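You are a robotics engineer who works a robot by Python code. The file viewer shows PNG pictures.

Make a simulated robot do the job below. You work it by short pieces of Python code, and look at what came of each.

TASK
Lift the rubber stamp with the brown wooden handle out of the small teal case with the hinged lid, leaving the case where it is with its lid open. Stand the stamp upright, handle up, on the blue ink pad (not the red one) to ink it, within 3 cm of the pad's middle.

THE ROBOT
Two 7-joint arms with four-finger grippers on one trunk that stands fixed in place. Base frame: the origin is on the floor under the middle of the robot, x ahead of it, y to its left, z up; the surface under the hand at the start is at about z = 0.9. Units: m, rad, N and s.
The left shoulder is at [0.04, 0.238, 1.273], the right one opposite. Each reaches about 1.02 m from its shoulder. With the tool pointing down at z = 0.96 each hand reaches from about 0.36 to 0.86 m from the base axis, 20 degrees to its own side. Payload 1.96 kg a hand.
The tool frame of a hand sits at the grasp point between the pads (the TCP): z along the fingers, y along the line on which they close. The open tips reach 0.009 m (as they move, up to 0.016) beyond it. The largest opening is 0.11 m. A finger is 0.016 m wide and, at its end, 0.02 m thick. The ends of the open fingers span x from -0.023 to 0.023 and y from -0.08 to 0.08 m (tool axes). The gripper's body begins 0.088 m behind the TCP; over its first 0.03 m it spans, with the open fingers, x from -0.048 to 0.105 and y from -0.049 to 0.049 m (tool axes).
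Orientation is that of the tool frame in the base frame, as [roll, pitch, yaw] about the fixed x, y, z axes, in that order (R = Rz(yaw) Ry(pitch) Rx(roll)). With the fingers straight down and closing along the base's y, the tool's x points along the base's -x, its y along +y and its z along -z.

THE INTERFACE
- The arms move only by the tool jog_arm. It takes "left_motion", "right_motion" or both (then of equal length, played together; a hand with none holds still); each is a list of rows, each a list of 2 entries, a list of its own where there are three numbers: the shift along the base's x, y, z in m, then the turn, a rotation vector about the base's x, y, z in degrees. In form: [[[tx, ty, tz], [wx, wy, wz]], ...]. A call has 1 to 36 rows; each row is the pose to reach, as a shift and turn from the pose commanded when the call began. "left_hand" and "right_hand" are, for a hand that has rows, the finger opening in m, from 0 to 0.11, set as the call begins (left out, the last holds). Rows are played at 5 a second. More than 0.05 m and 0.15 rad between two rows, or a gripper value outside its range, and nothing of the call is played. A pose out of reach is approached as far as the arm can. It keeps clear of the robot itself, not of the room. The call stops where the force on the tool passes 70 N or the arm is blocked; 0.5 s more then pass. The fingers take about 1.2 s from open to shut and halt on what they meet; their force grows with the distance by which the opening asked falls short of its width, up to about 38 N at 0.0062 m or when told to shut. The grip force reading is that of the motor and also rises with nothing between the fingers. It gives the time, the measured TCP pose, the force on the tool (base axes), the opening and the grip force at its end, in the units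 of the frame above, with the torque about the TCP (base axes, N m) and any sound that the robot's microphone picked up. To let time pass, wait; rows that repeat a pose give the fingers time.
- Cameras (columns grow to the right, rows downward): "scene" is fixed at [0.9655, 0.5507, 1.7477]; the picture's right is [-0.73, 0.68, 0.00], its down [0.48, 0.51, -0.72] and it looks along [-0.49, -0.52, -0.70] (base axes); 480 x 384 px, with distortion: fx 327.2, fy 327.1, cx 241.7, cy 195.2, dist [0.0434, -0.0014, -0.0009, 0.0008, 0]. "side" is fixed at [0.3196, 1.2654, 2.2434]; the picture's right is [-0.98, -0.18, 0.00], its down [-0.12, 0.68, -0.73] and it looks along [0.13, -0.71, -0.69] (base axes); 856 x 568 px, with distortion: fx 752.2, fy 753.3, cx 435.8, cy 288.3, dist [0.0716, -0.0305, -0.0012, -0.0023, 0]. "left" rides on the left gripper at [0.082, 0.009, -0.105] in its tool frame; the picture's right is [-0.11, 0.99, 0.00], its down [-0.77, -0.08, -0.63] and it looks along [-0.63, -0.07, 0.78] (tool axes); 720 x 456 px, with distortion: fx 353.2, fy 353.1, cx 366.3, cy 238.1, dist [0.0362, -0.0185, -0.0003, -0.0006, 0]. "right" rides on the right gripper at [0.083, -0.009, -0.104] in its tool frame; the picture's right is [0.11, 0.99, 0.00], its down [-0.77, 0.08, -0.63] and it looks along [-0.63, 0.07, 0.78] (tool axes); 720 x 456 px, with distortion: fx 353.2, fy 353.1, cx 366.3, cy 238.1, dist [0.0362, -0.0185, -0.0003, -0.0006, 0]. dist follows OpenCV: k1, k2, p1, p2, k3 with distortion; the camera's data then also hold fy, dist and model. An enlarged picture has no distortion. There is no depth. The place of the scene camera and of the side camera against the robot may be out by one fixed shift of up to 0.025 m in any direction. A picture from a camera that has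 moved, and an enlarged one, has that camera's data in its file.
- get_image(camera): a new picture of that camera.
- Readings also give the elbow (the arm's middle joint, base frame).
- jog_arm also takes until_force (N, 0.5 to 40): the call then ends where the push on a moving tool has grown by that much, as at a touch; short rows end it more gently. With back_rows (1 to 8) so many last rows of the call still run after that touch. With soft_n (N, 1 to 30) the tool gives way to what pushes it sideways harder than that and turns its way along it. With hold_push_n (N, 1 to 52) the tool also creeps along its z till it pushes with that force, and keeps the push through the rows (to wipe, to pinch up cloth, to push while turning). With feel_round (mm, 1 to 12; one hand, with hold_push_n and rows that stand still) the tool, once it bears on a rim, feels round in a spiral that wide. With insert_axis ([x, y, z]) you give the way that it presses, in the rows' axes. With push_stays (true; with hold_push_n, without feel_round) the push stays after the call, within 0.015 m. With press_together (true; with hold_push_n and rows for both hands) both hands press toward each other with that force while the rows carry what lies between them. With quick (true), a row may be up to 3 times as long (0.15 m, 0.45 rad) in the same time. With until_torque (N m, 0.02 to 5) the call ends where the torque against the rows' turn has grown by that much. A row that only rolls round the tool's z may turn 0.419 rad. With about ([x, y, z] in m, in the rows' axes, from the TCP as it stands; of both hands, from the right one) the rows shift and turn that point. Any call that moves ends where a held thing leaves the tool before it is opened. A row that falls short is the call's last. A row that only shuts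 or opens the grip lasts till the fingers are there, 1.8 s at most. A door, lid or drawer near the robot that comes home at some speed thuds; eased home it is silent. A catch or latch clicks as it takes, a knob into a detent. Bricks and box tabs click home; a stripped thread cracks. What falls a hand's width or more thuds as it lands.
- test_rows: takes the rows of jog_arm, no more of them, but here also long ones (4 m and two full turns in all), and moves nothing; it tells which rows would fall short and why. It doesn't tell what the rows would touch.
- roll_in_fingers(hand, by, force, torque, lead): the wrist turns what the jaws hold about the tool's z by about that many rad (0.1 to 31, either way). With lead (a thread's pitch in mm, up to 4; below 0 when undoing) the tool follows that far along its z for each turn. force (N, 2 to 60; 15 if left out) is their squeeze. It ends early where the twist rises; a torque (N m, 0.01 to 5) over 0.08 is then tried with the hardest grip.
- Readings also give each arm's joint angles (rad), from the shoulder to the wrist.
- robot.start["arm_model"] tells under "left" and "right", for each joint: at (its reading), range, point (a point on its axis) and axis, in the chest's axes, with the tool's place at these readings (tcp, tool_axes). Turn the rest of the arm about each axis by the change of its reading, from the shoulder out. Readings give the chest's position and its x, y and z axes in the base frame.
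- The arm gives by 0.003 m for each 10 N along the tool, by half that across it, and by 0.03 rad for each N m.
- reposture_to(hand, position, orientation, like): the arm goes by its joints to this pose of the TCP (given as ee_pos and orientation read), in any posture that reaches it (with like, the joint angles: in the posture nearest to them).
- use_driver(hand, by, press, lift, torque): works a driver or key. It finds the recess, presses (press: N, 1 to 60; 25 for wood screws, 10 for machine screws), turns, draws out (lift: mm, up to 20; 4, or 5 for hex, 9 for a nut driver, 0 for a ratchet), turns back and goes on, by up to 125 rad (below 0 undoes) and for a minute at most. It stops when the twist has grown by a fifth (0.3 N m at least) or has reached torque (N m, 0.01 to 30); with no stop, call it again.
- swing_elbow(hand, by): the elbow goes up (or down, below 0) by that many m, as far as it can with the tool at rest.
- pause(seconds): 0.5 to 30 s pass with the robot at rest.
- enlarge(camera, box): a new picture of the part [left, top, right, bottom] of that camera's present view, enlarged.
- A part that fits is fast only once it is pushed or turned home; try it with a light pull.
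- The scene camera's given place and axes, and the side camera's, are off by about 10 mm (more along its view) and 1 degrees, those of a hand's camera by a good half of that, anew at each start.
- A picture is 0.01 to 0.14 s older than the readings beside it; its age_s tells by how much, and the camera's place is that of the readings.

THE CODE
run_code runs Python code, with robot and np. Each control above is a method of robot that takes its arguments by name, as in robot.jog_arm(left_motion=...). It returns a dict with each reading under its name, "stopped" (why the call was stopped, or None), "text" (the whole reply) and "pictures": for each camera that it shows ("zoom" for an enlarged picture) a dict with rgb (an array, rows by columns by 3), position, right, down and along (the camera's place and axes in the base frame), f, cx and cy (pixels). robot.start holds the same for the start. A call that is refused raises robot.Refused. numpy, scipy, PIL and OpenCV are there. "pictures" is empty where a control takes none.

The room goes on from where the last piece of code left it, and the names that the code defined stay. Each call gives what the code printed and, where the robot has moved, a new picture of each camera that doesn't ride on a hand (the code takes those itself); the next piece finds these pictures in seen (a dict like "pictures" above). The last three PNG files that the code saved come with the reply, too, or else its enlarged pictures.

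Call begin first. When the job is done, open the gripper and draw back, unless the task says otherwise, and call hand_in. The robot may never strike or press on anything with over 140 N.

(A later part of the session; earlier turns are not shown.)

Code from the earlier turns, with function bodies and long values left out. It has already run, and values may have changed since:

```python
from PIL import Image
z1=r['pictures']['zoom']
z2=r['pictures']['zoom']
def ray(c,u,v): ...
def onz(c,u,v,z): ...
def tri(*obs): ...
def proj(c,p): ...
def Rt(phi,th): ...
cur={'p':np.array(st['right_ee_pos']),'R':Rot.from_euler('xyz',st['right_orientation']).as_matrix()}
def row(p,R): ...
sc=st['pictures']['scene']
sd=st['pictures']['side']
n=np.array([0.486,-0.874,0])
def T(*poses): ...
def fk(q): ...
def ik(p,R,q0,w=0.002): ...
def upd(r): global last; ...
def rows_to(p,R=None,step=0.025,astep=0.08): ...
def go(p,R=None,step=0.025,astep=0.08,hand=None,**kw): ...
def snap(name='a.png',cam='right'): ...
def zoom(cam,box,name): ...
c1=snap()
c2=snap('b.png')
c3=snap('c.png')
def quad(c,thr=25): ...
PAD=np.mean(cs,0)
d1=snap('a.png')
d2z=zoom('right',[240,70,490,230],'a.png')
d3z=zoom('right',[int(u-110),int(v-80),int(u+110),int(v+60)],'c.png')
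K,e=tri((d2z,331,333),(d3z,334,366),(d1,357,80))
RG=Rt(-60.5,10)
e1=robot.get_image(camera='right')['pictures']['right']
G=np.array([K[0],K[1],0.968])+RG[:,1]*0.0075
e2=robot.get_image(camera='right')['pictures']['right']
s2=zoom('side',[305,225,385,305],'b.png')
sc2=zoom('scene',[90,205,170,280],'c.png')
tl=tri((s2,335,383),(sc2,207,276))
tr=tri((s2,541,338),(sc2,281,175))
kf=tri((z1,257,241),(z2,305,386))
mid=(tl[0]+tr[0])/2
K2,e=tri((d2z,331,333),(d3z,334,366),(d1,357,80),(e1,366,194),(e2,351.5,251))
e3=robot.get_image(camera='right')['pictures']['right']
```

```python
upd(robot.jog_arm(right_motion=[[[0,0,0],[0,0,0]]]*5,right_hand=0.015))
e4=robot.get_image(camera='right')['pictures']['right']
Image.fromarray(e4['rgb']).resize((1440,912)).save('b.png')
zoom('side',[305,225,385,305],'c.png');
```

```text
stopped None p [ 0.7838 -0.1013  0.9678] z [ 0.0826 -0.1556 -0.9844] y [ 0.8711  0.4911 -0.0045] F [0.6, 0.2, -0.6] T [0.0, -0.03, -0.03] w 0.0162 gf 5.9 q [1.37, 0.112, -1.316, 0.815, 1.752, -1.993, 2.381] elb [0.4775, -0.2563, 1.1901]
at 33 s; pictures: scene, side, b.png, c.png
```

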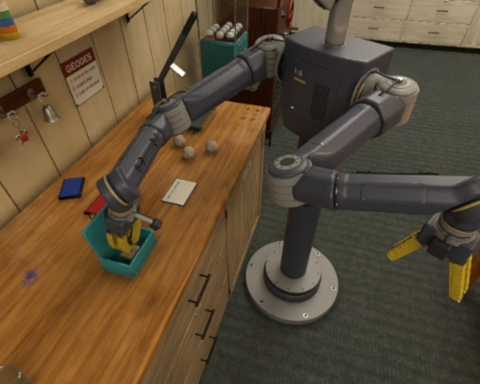

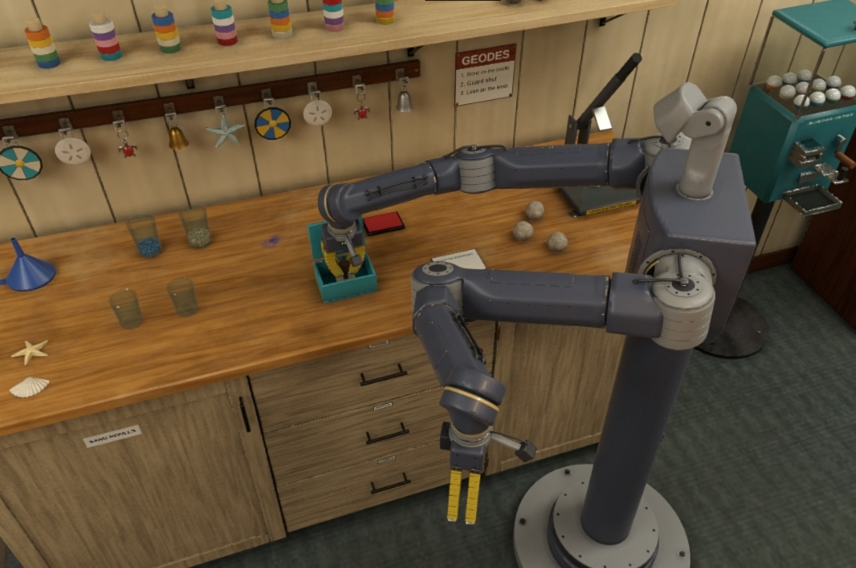

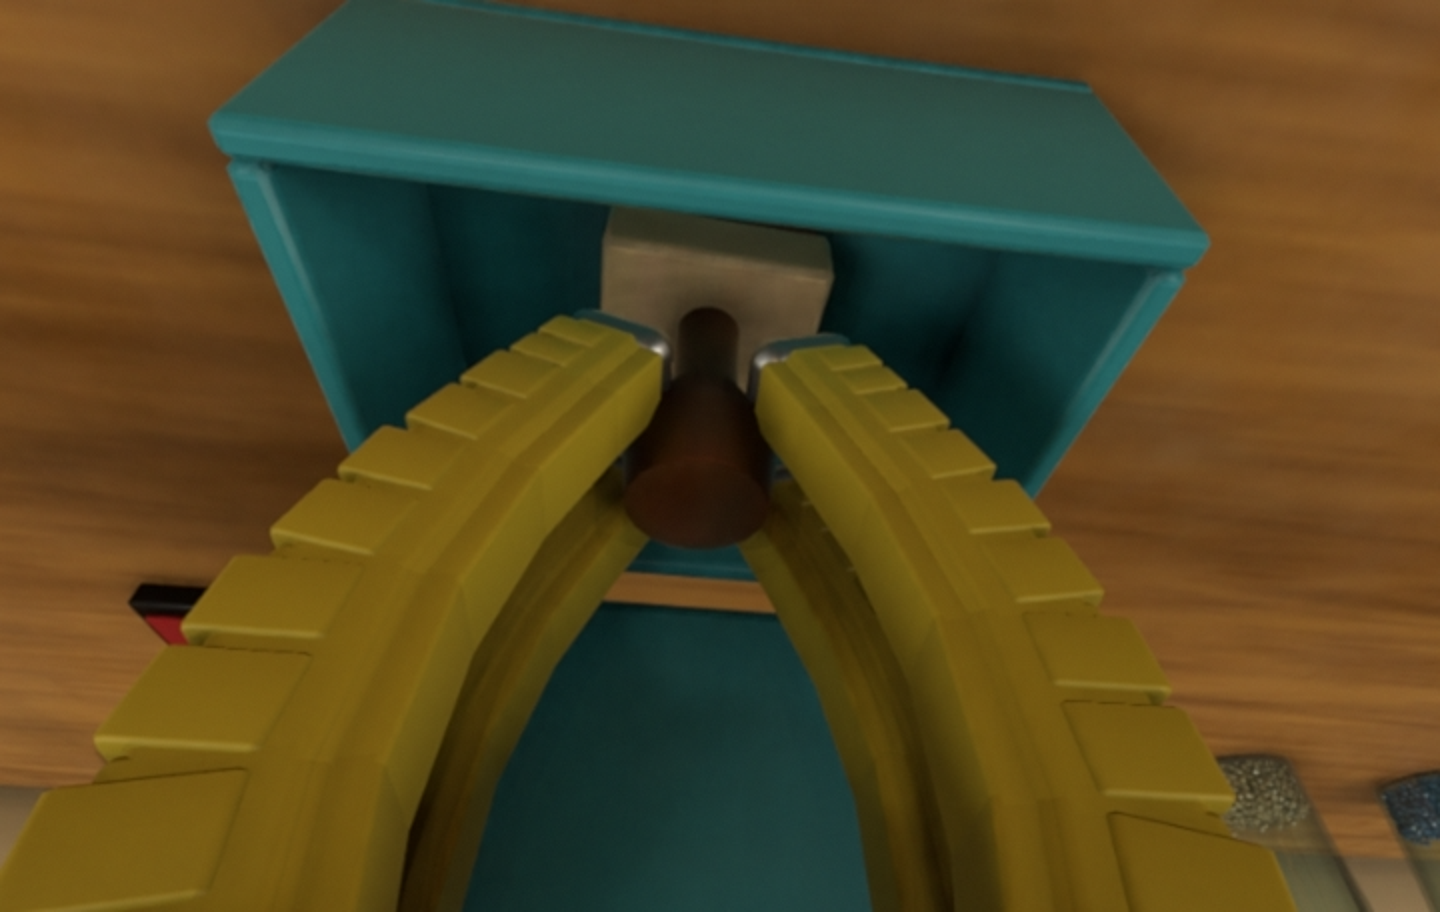

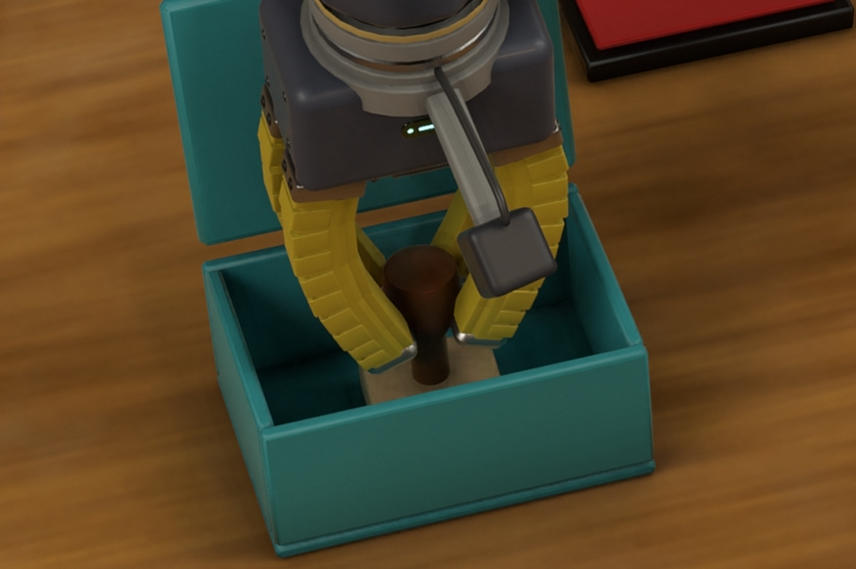

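```python
upd(robot.jog_arm(right_motion=[[[0,0,0],[0,0,0]]]*5,right_hand=0.010))
snap('a.png')
go(cur['p']+[0,0,0.015],RG,step=0.004)
e5=robot.get_image(camera='right')['pictures']['right']
Image.fromarray(e5['rgb']).resize((1440,912)).save('b.png')
zoom('side',[305,225,385,305],'c.png');
```

```text
stopped None p [ 0.7838 -0.1013  0.9677] z [ 0.0826 -0.1556 -0.9844] y [ 0.8711  0.4911 -0.0045] F [0.0, 0.3, -0.2] T [0.03, 0.01, 0.0] w 0.0143 gf 18.0 q [1.368, 0.113, -1.316, 0.817, 1.752, -1.993, 2.381] elb [0.4775, -0.2563, 1.1901]
stopped None p [ 0.783  -0.102   0.9832] z [ 0.0843 -0.1546 -0.9844] y [ 0.8709  0.4914 -0.0026] F [-0.2, -0.1, -0.2] T [-0.03, 0.01, -0.01] w 0.014 gf 18.7 q [1.388, 0.117, -1.312, 0.829, 1.778, -2.025, 2.4] elb [0.4781, -0.2569, 1.1997]
at 36 s; pictures: scene, side, a.png, b.png, c.png
```

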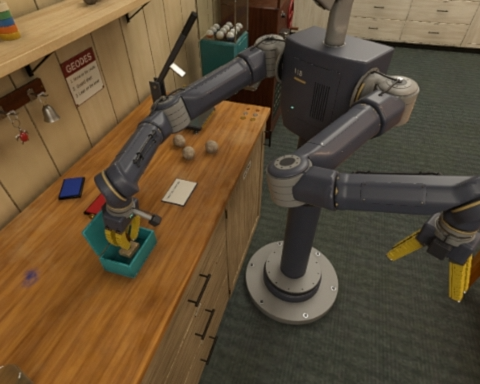

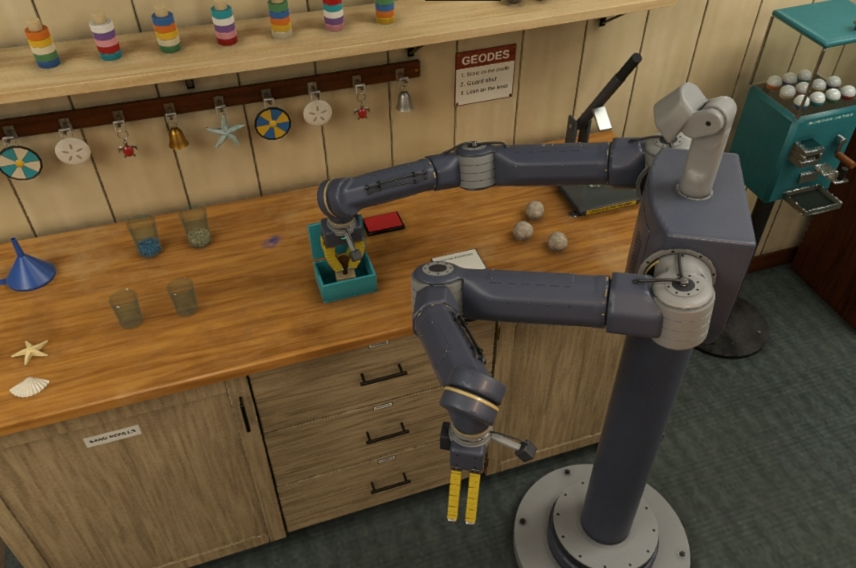

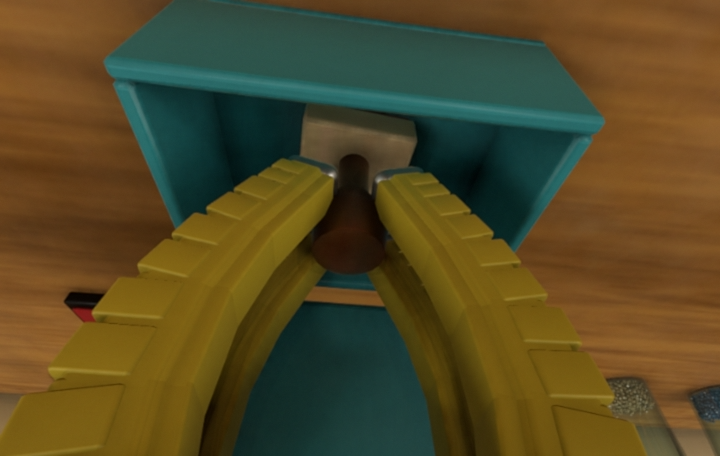

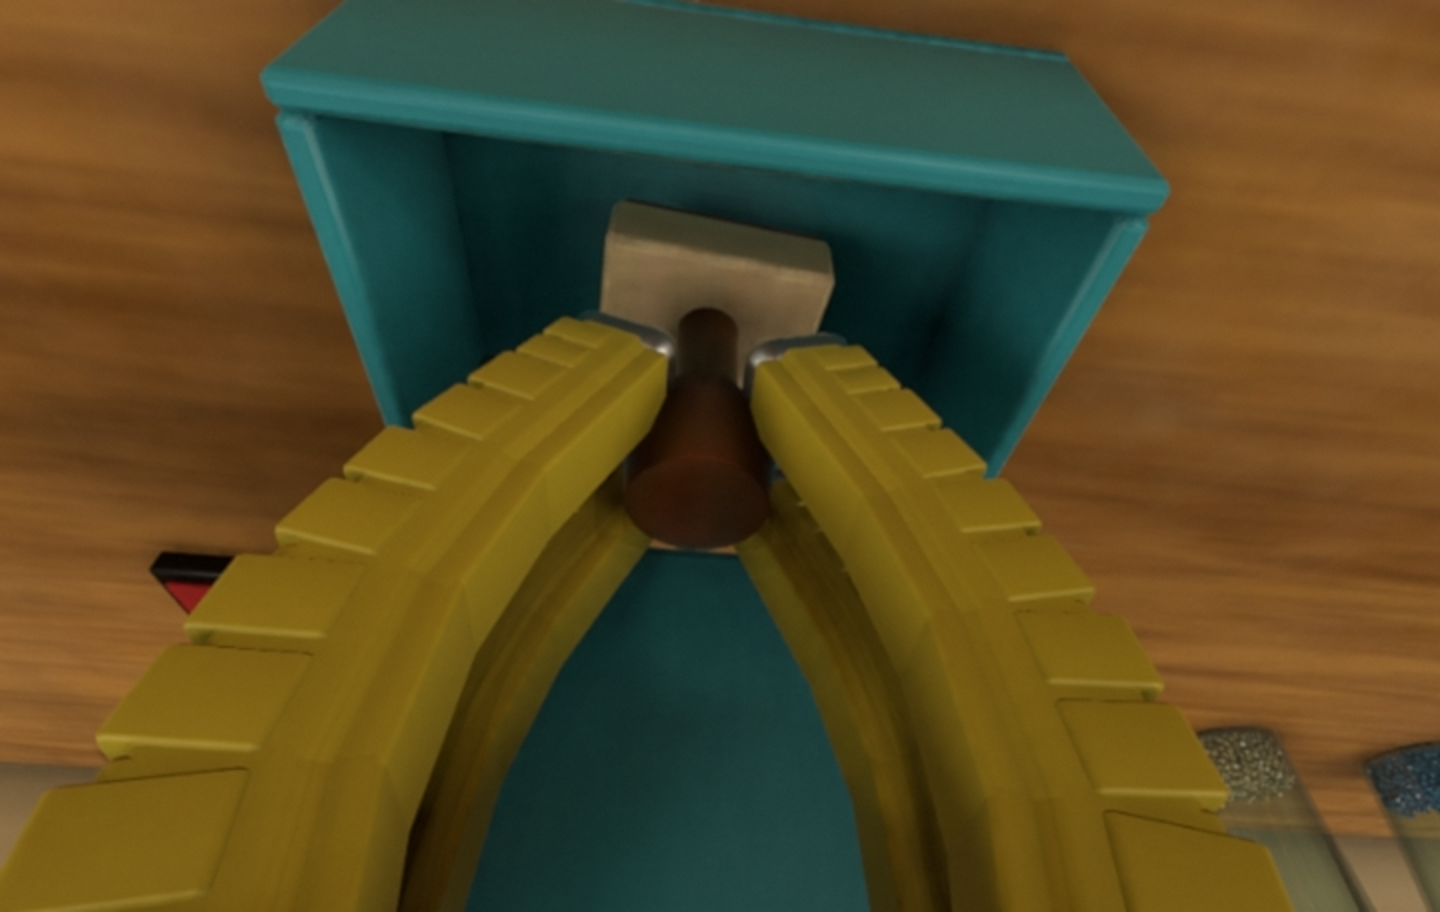

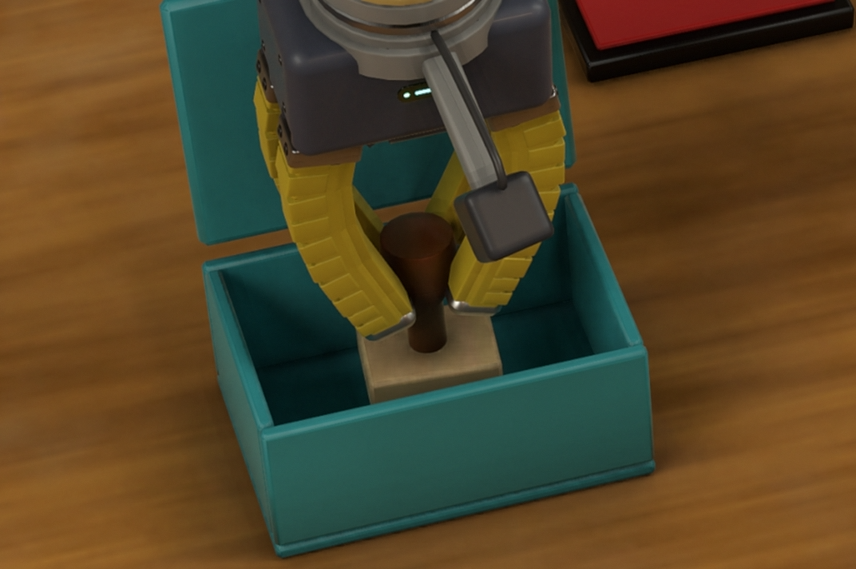

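```python
go(np.array([0.781,-0.098,1.06]),RG,step=0.01)
go(np.array([0.762,-0.066,1.085]),RG,step=0.012)
snap('a.png')
zoom('side',[290,190,400,310],'b.png');zoom('scene',[80,165,190,285],'c.png');
```

```text
stopped None p [ 0.7828 -0.0991  1.0594] z [ 0.0901 -0.1468 -0.9851] y [0.8711 0.4911 0.0065] F [0.4, 0.4, -0.5] T [-0.01, 0.0, -0.03] w 0.014 gf 18.5 q [1.484, 0.127, -1.3, 0.864, 1.911, -2.155, 2.491] elb [0.482, -0.2642, 1.2469]
stopped None p [ 0.7622 -0.0649  1.0848] z [ 0.0792 -0.1485 -0.9857] y [ 0.8696  0.4938 -0.0045] F [-0.3, -0.3, 0.1] T [0.04, 0.02, 0.02] w 0.014 gf 18.0 q [1.525, 0.103, -1.328, 0.923, 2.018, -2.229, 2.618] elb [0.4816, -0.2518, 1.2601]
at 39 s; pictures: scene, side, a.png, b.png, c.png
```

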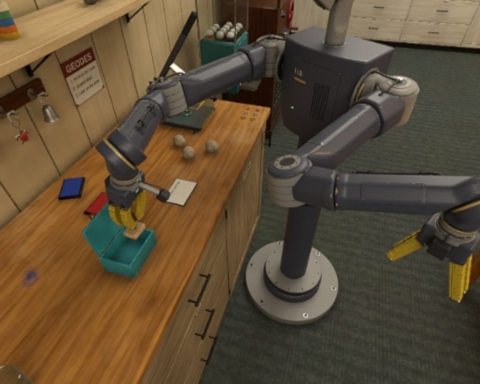

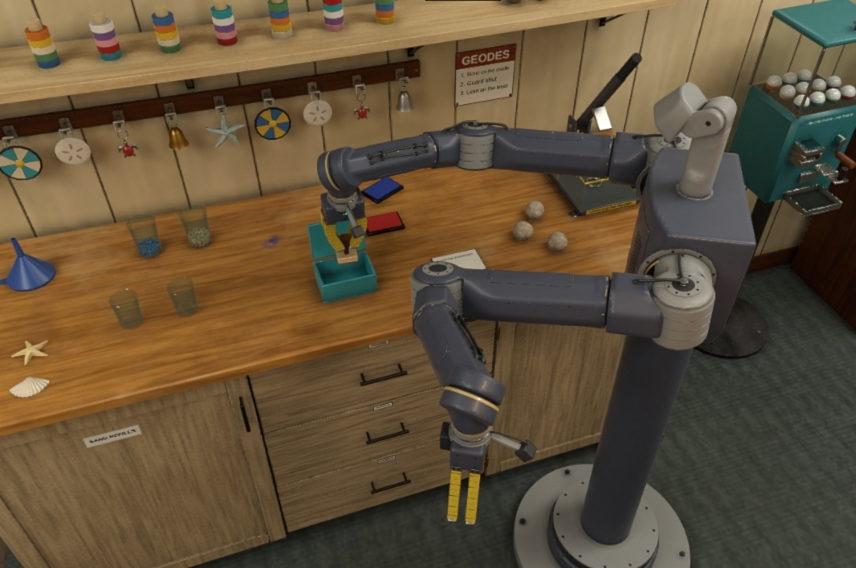

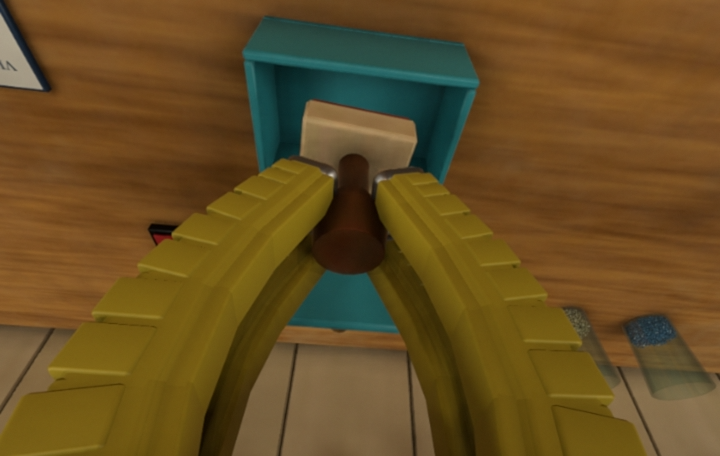

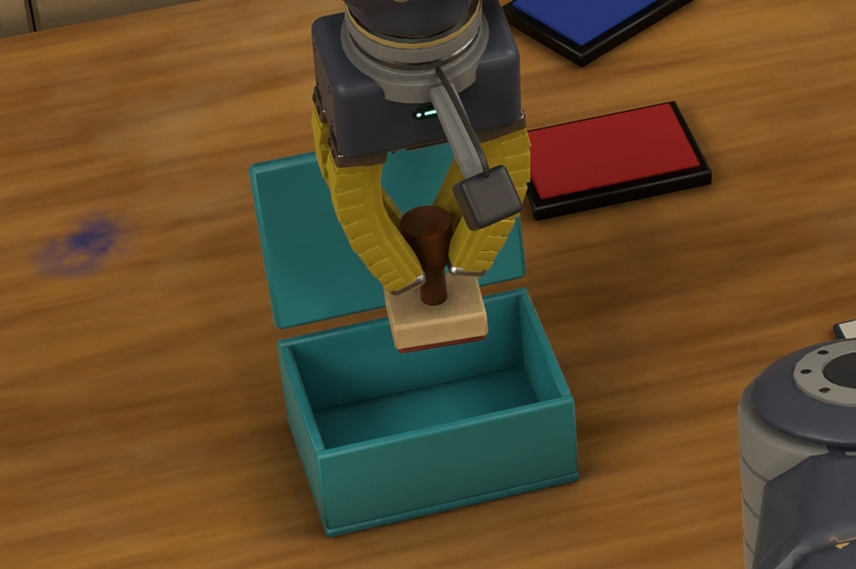

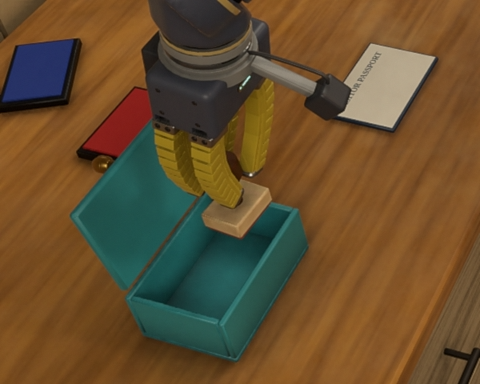

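```python
go((0.755,-0.07,1.16),RG,step=0.018)
go((0.70,-0.16,1.17),Rt(-52,10),step=0.018)
go((0.70,-0.30,1.16),Rt(-42,10),step=0.018)
go((0.72,-0.38,1.06),Rt(-33,10),step=0.018)
snap('a.png');
```

```text
stopped None p [ 0.7547 -0.0688  1.1603] z [ 0.0898 -0.1526 -0.9842] y [0.869  0.4948 0.0026] F [0.5, 0.6, -1.0] T [-0.04, -0.01, 0.03] w 0.014 gf 18.0 q [1.632, 0.117, -1.333, 0.946, 2.175, -2.351, 2.71] elb [0.4815, -0.2568, 1.3087]
stopped None p [ 0.6991 -0.1608  1.1701] z [ 0.1046 -0.1392 -0.9847] y [ 0.7908  0.6121 -0.0026] F [0.6, -0.1, -1.2] T [-0.02, 0.04, -0.01] w 0.014 gf 17.6 q [1.695, 0.417, -1.454, 1.363, 2.299, -2.272, 2.658] elb [0.4527, -0.3898, 1.3286]
stopped None p [ 0.6993 -0.3023  1.1597] z [ 0.1328 -0.1127 -0.9847] y [0.6703 0.7421 0.0055] F [-0.1, 0.1, 0.2] T [0.02, -0.04, 0.04] w 0.014 gf 17.8 q [1.611, 0.661, -1.337, 1.431, 2.217, -2.283, 2.293] elb [0.4064, -0.4872, 1.2948]
stopped None p [ 0.7215 -0.3781  1.0606] z [ 0.1413 -0.093  -0.9856] y [ 0.542   0.8404 -0.0016] F [0.7, -0.7, -0.8] T [-0.01, -0.02, 0.03] w 0.014 gf 17.7 q [1.358, 0.721, -1.145, 1.342, 1.936, -2.154, 1.852] elb [0.3897, -0.5083, 1.2114]
at 47 s; pictures: scene, side, a.png
```

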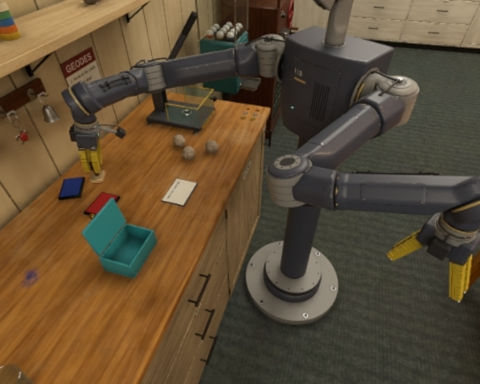

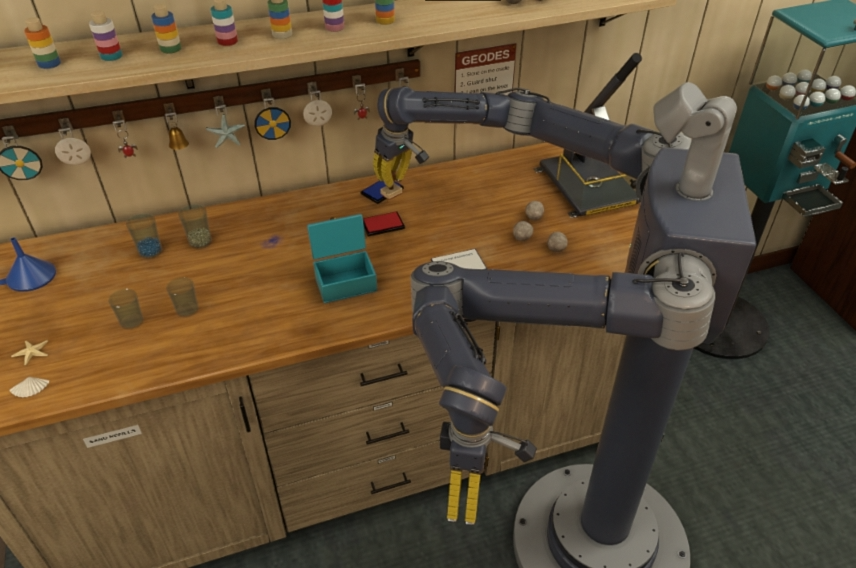

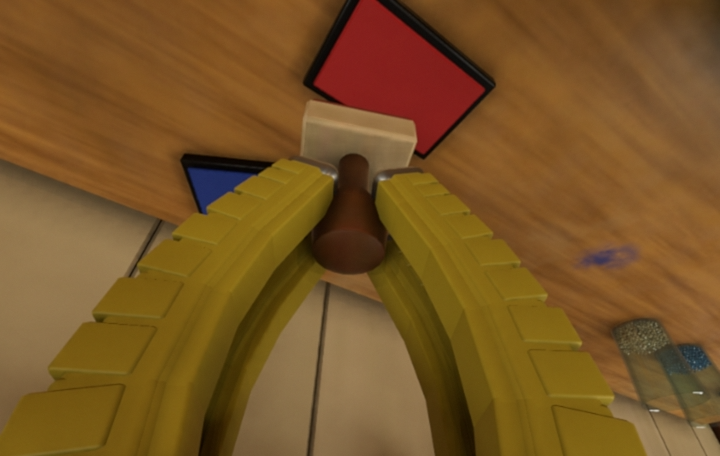

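```python
sdol=tri((c1,340,437),(d1,244,395));print('sand dollar',sdol,sdol[0]@n)
wh=tri((c1,416,440),(d1,328,393));print('wheel',wh,wh[0]@n)
for c,uv in [(c2,(0,8)),(c2,(365,252)),(c3,(0,160)),(c3,(343,285)),(c1,(322,239))]:
    p=onz(c,*uv,0.9);print('wall',p,p@n)
def onn(c,u,v,nn):
    o,d=ray(c,u,v);return o+d*(nn-o@n)/(d@n)
print('turtle',onn(c1,231,405,sdol[0]@n),tri((c1,231,405),(sd,723/2,226/2)))
print('turtle fixed',tri((sc,70/3,409/3),(sd,723/2,226/2)),'bell fixed',tri((sc,152/3,345/3),(sd,808/2,205/2)))
print('pad n',PAD@n)
zoom('side',[330,50,480,230],'a.png');zoom('scene',[0,70,150,210],'b.png');
```

```text
sand dollar (array([ 0.942 , -0.504 ,  1.1562]), [0.0079, 0.0079]) 0.8983656542853922
wheel (array([ 1.0548, -0.4452,  1.1448]), [0.0079, 0.0079]) 0.9017626697192128
wall [ 0.6667 -0.6872  0.9   ] 0.924657733700848
wall [ 0.9247 -0.5525  0.9   ] 0.9322924205794553
wall [ 0.6797 -0.6851  0.9   ] 0.929126242465962
wall [ 0.9338 -0.5477  0.9   ] 0.9325053928038088
wall [ 0.935  -0.5488  0.9   ] 0.9341018846613337
turtle [ 0.8357 -0.5632  1.1386] (array([ 0.8677, -0.5804,  1.1261]), [0.0073, 0.0073])
turtle fixed (array([ 0.8643, -0.5595,  1.1411]), [0.0092, 0.0092]) bell fixed (array([ 0.7552, -0.6233,  1.1479]), [0.0076, 0.0076])
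pad n 0.8379744212536152
at 47 s; pictures: a.png, b.png
```

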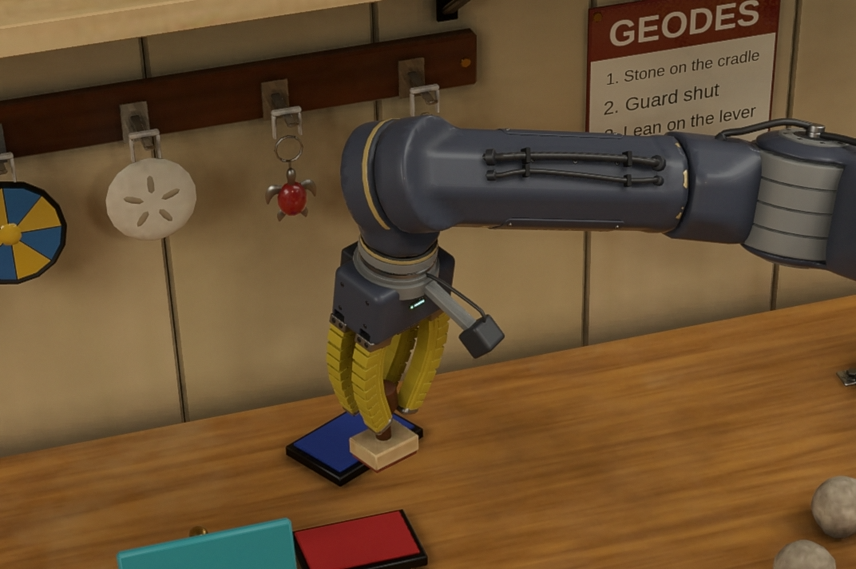

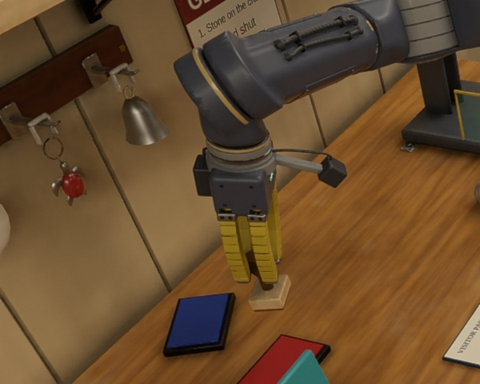

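```python
RP=Rt(-30,10)
PT=np.array([PAD[0],PAD[1],0])+0.007*RP[:,1];print(PT)
go((0.745,-0.46,1.01),RP,step=0.015)
go((PT[0]-0.002,PT[1]+0.002,1.005),RP,step=0.008,until_force=4)
h1=snap('a.png')
zoom('side',[335,100,455,220],'b.png');zoom('scene',[10,90,130,215],'c.png');
```

```text
[ 0.7821 -0.5198  0.    ]
stopped None p [ 0.7422 -0.4588  1.0113] z [ 0.1498 -0.0848 -0.9851] y [0.5006 0.8657 0.0016] F [0.1, 0.8, -0.4] T [-0.05, 0.01, -0.01] w 0.014 gf 18.3 q [1.265, 0.742, -1.054, 1.145, 1.766, -1.995, 1.485] elb [0.3721, -0.5177, 1.1842]
stopped None p [ 0.7826 -0.5185  1.0053] z [ 0.1573 -0.0915 -0.9833] y [ 0.5001  0.866  -0.0006] F [0.4, 0.0, -0.2] T [0.0, -0.02, 0.01] w 0.014 gf 18.1 q [1.319, 0.648, -1.012, 0.773, 1.639, -1.876, 1.159] elb [0.4033, -0.4817, 1.2003]
at 52 s; pictures: scene, side, a.png, b.png, c.png
```

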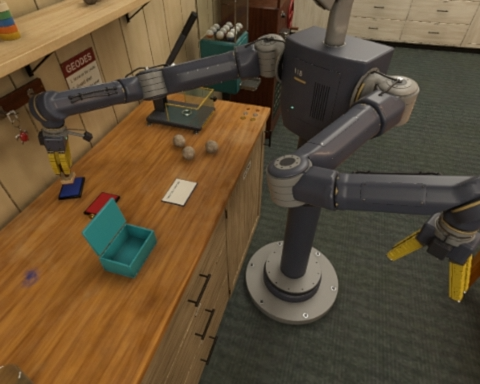

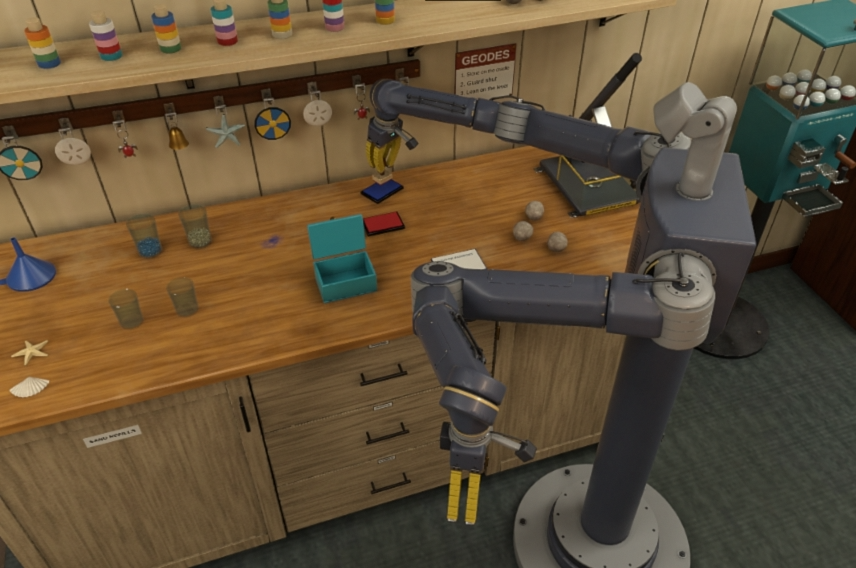

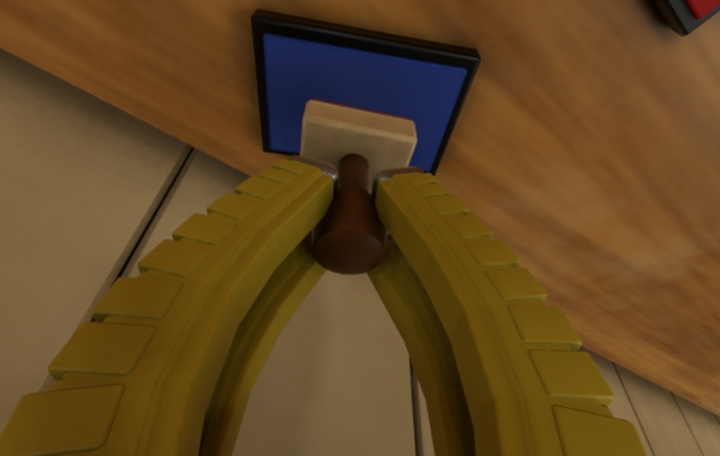

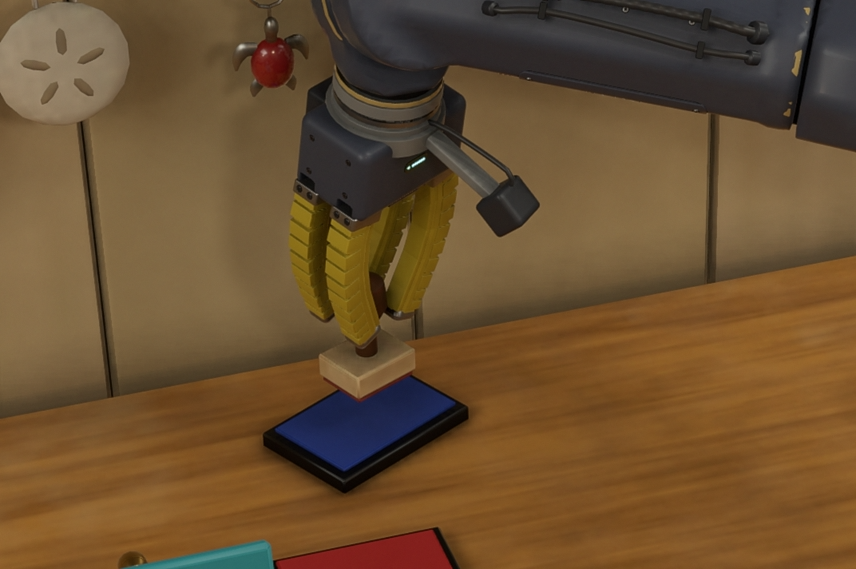

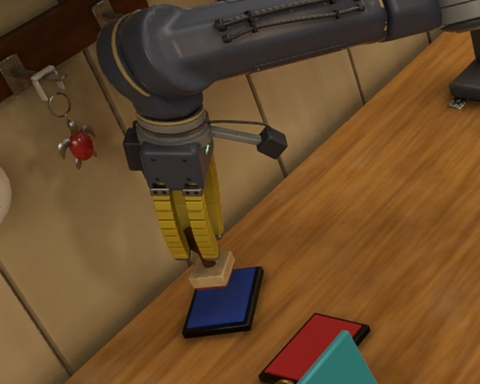

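```python
r=go((PT[0]-0.001,PT[1]+0.001,0.988),RP,step=0.004,until_force=2.5)
if not r['stopped']:
    r=go((cur['p'][0],cur['p'][1],0.968),RP,step=0.001,until_force=2.5)
upd(robot.pause(seconds=0.6))
h2=snap('a.png')
zoom('side',[350,150,420,210],'b.png');zoom('scene',[35,145,105,205],'c.png');
```

```text
stopped None p [ 0.7799 -0.5207  0.9859] z [ 0.1483 -0.0854 -0.9852] y [0.5016 0.8651 0.0006] F [0.3, -1.2, -1.2] T [0.0, 0.01, 0.03] w 0.014 gf 18.0 q [1.299, 0.641, -1.009, 0.752, 1.627, -1.847, 1.134] elb [0.4009, -0.4812, 1.1887]
stopped stopped in row 14 (right hand): the force on the tool changed by as much as was asked; the commanded pose now lies on the row's line, as far along as the tool got p [ 0.7807 -0.5204  0.9754] z [ 0.1494 -0.0856 -0.9851] y [0.4999 0.8661 0.0006] F [-0.1, -1.7, -0.4] T [0.02, 0.01, 0.03] w 0.0141 gf 18.9 q [1.285, 0.635, -1.007, 0.745, 1.613, -1.824, 1.122] elb [0.4025, -0.4736, 1.1852]
stopped None p [ 0.7808 -0.5204  0.9755] z [ 0.1494 -0.0856 -0.9851] y [0.4999 0.8661 0.0006] F [0.0, -0.4, 0.7] T [0.0, -0.04, -0.01] w 0.0141 gf 18.9 q [1.285, 0.635, -1.007, 0.745, 1.613, -1.824, 1.122] elb [0.4025, -0.4736, 1.1852]
at 57 s; pictures: scene, side, a.png, b.png, c.png
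```

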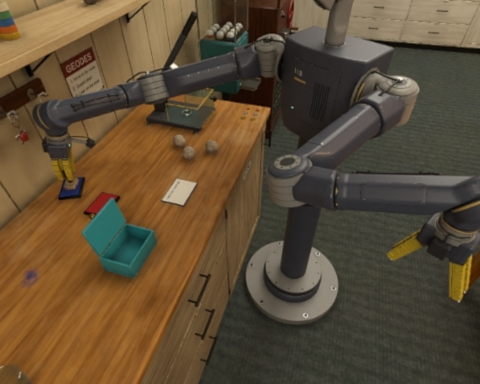

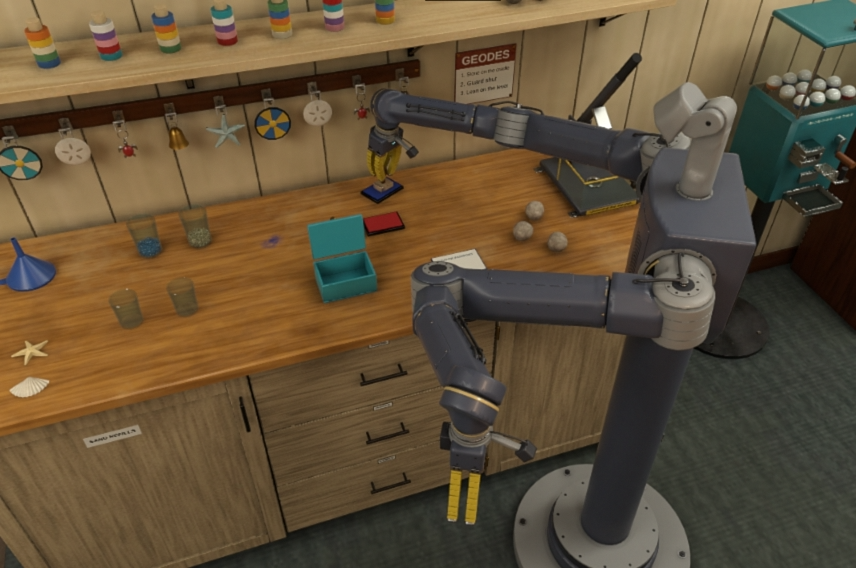

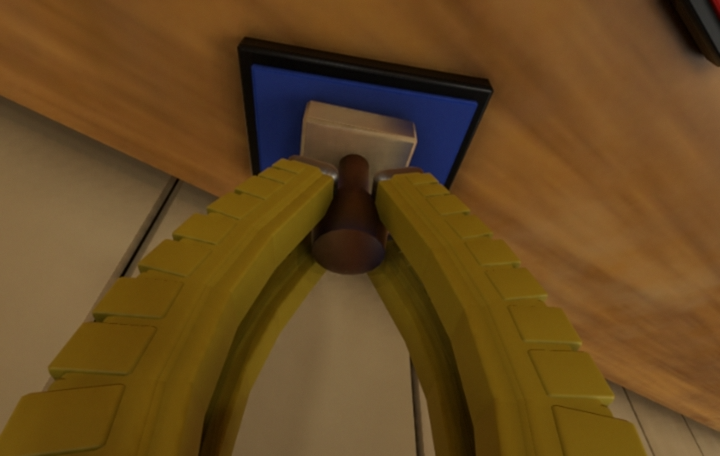

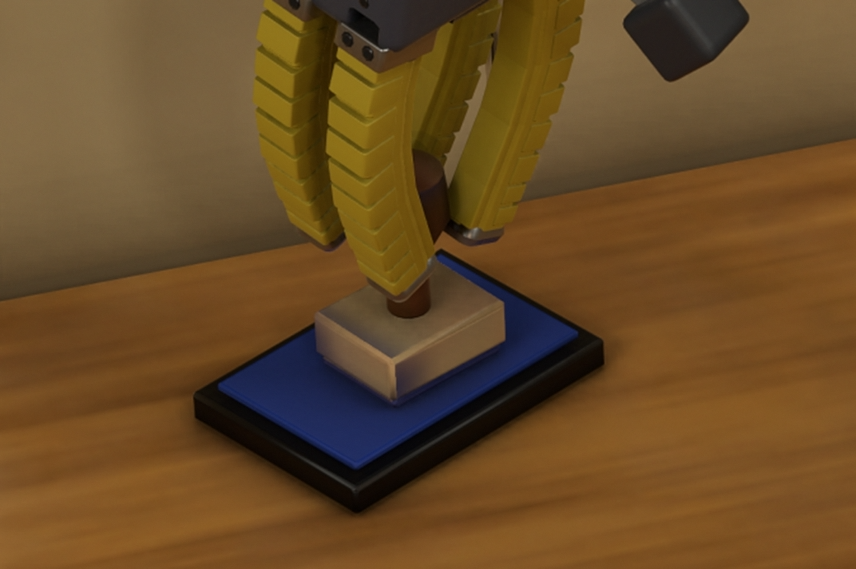

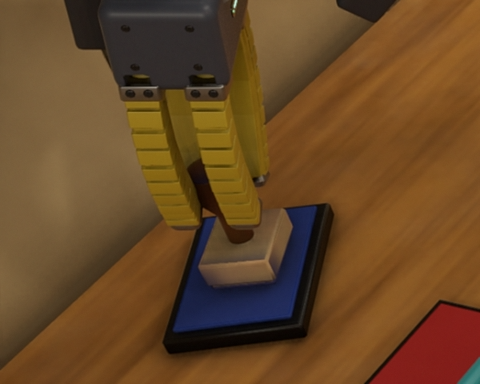

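```python
upd(robot.jog_arm(right_motion=[[[0,0,-0.0005],[0,0,0]],[[0,0,-0.001],[0,0,0]],[[0,0,-0.001],[0,0,0]],[[0,0,-0.001],[0,0,0]]]))
Z=[[[0,0,0],[0,0,0]]]
upd(robot.jog_arm(right_motion=Z*4,right_hand=0.022))
upd(robot.jog_arm(right_motion=Z*4,right_hand=0.06))
h3=snap('a.png')
zoom('side',[350,150,420,210],'b.png');zoom('scene',[35,145,105,205],'c.png');
```

```text
stopped None p [ 0.7808 -0.5204  0.9754] z [ 0.1494 -0.0856 -0.9851] y [0.4999 0.8661 0.0006] F [0.6, -0.4, 1.3] T [0.01, 0.01, 0.0] w 0.0141 gf 19.2 q [1.285, 0.635, -1.007, 0.745, 1.611, -1.824, 1.122] elb [0.4025, -0.4736, 1.1852]
stopped None p [ 0.7805 -0.5199  0.9741] z [ 0.1494 -0.0856 -0.9851] y [0.4999 0.8661 0.0006] F [0.8, -0.5, 0.4] T [-0.01, -0.01, 0.01] w 0.0234 gf 4.0 q [1.283, 0.635, -1.007, 0.745, 1.611, -1.822, 1.121] elb [0.4009, -0.4751, 1.1847]
stopped None p [ 0.7805 -0.5199  0.9741] z [ 0.1494 -0.0856 -0.9851] y [0.4999 0.8661 0.0006] F [-0.3, 0.1, -0.7] T [0.01, -0.01, 0.01] w 0.0611 gf 2.8 q [1.283, 0.635, -1.007, 0.745, 1.611, -1.822, 1.121] elb [0.4009, -0.4751, 1.1847]
at 61 s; pictures: scene, side, a.png, b.png, c.png
```

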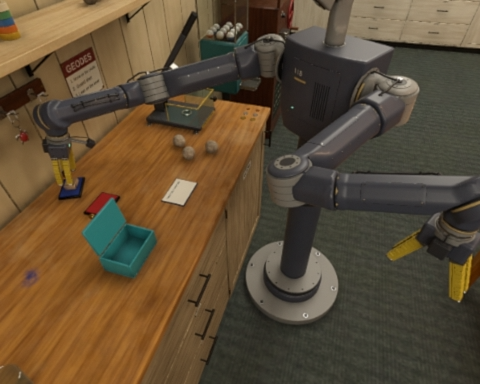

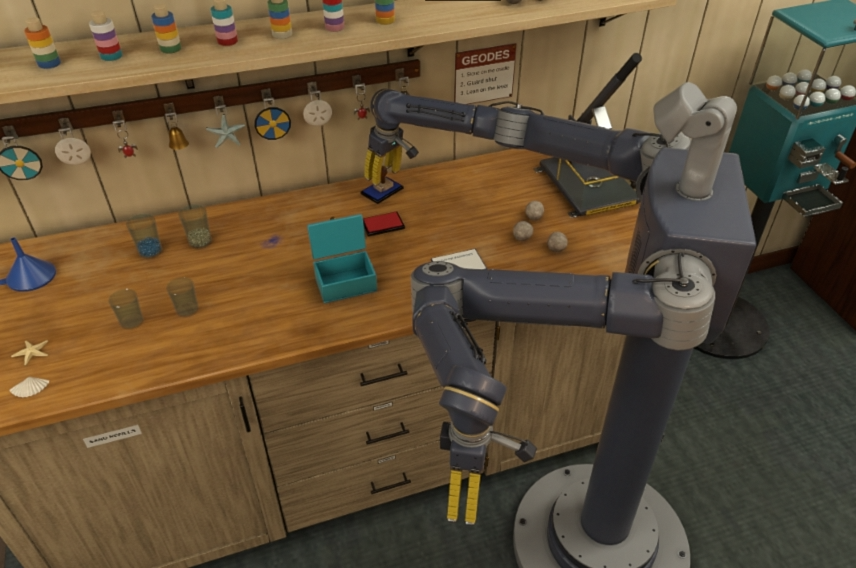

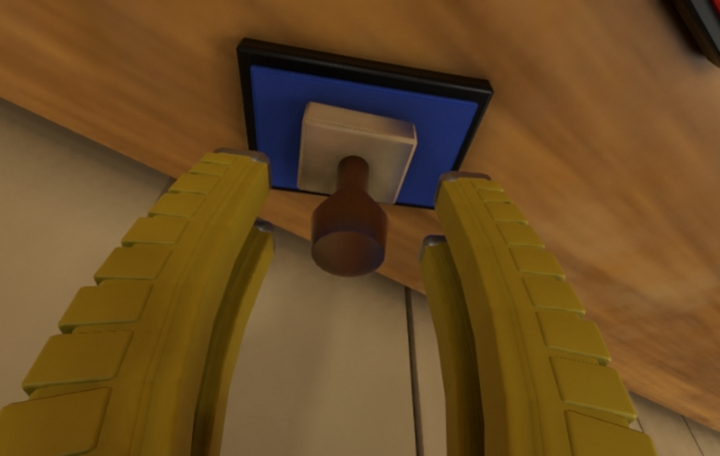

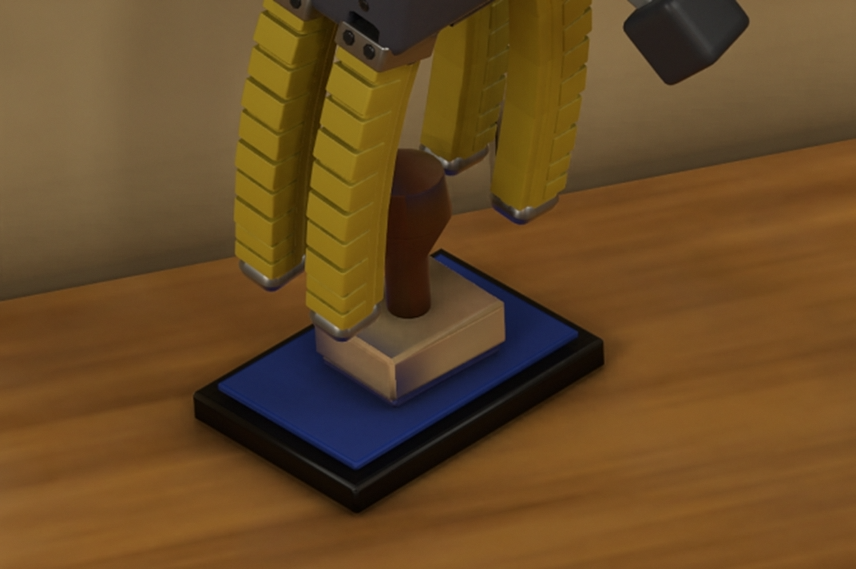

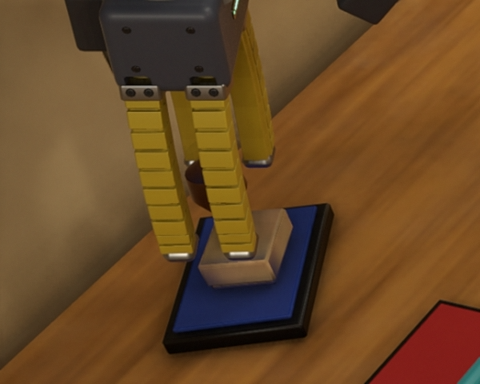

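```python
back=-np.array([np.cos(np.radians(-30)),np.sin(np.radians(-30)),0])
go(cur['p']+back*0.05+[0,0,0.035],RP,step=0.008)
h4=snap('a.png')
go((0.68,-0.38,1.12),RP,step=0.02,hand=0.11)
upd(robot.pause(seconds=2))
f1=zoom('side',[350,150,420,210],'b.png');f2=zoom('side',[270,60,480,310],'c.png')
# stamp base corners vs pad corners (pad plane)
pc=np.mean([onz(f1,*u,0.90) for u in [(219,386),(356,464),(579,333),(440,256)]],0)
scn=np.mean([onz(f1,*u,0.90) for u in [(321,358),(502,350)]],0)
print('offset',scn-pc,np.linalg.norm(scn-pc))
```

```text
stopped None p [ 0.7368 -0.4968  1.0112] z [ 0.1511 -0.0865 -0.9847] y [0.4999 0.8661 0.0006] F [0.3, -0.1, 0.0] T [0.01, 0.02, 0.01] w 0.0611 gf 3.0 q [1.253, 0.771, -1.021, 1.108, 1.754, -1.988, 1.407] elb [0.3642, -0.527, 1.1818]
stopped None p [ 0.6805 -0.3792  1.1178] z [ 0.15   -0.0904 -0.9845] y [ 0.4988  0.8667 -0.0035] F [0.4, -0.2, -0.3] T [0.01, 0.0, -0.02] w 0.11 gf 0.1 q [1.463, 0.81, -1.203, 1.508, 2.11, -2.243, 1.955] elb [0.368, -0.5409, 1.2465]
stopped None p [ 0.6804 -0.3789  1.118 ] z [ 0.1493 -0.0876 -0.9849] y [ 0.4985  0.8669 -0.0016] F [1.2, -0.6, 1.5] T [0.0, 0.02, 0.02] w 0.11 gf 0.0 q [1.463, 0.81, -1.203, 1.506, 2.114, -2.243, 1.953] elb [0.368, -0.5409, 1.2465]
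offset [-0.0032 -0.0032  0.    ] 0.004546743853049217
at 67 s; pictures: scene, side, a.png, b.png, c.png
```

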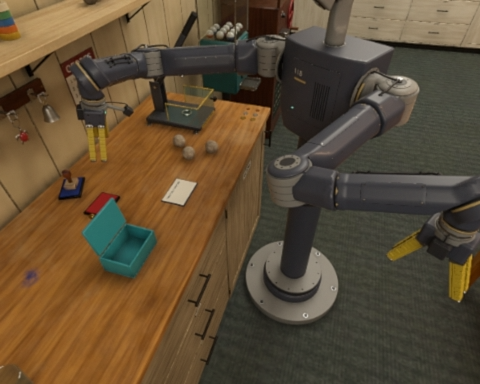

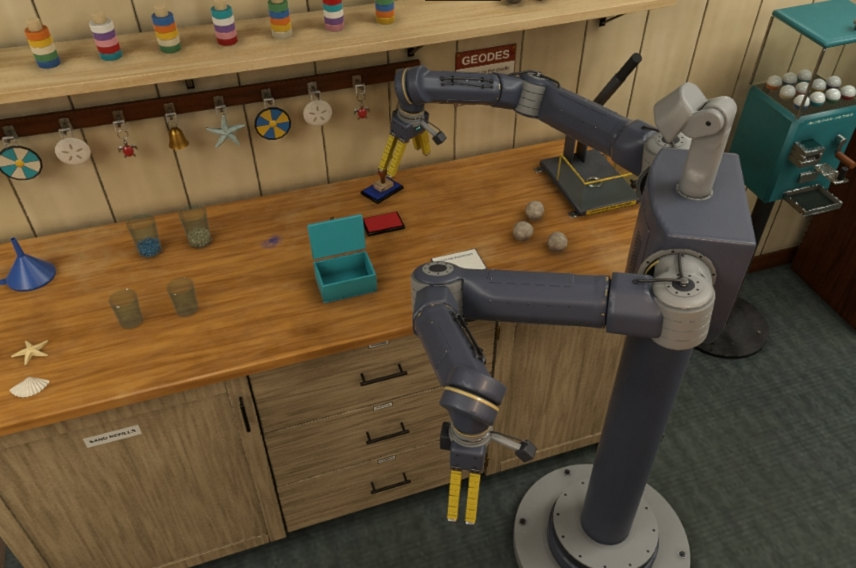

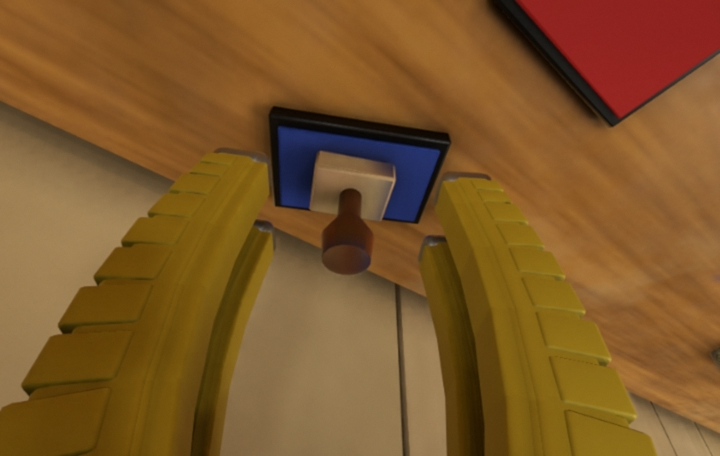

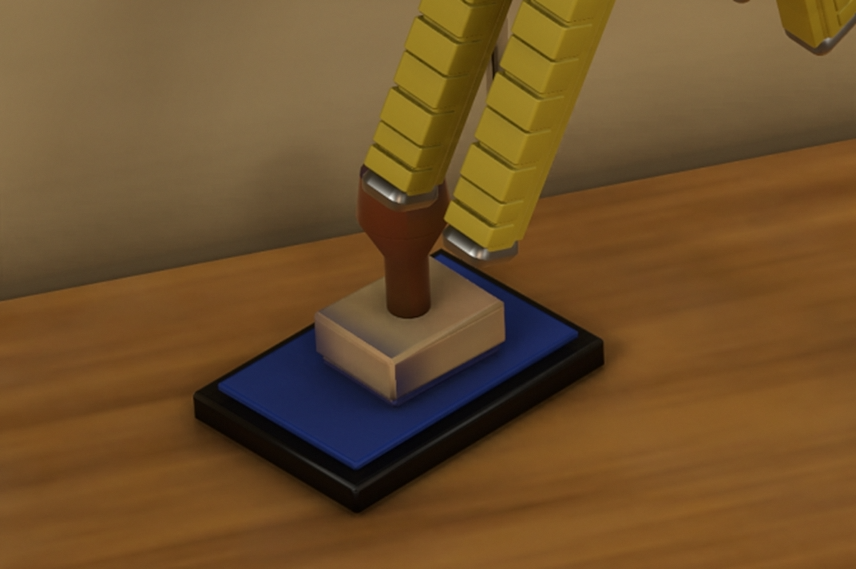

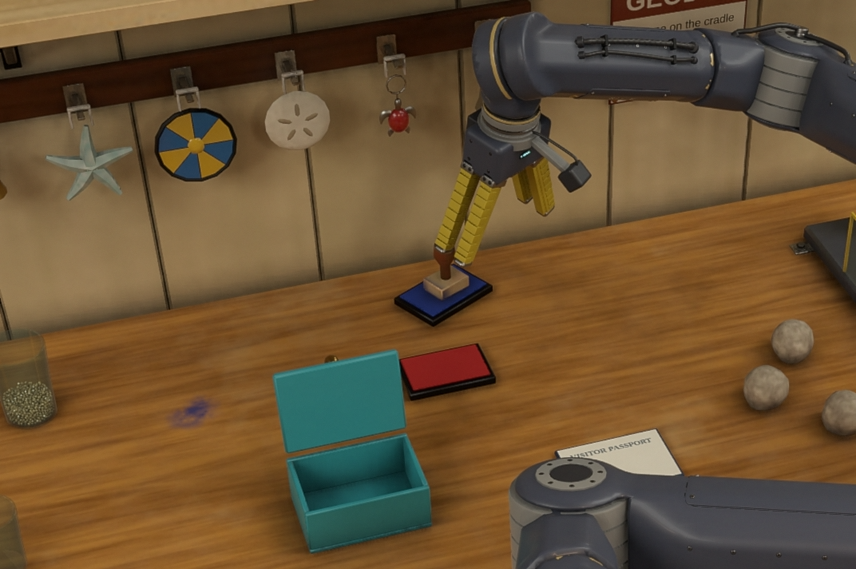

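Request:
hand_in()

```text
Handed in.
```

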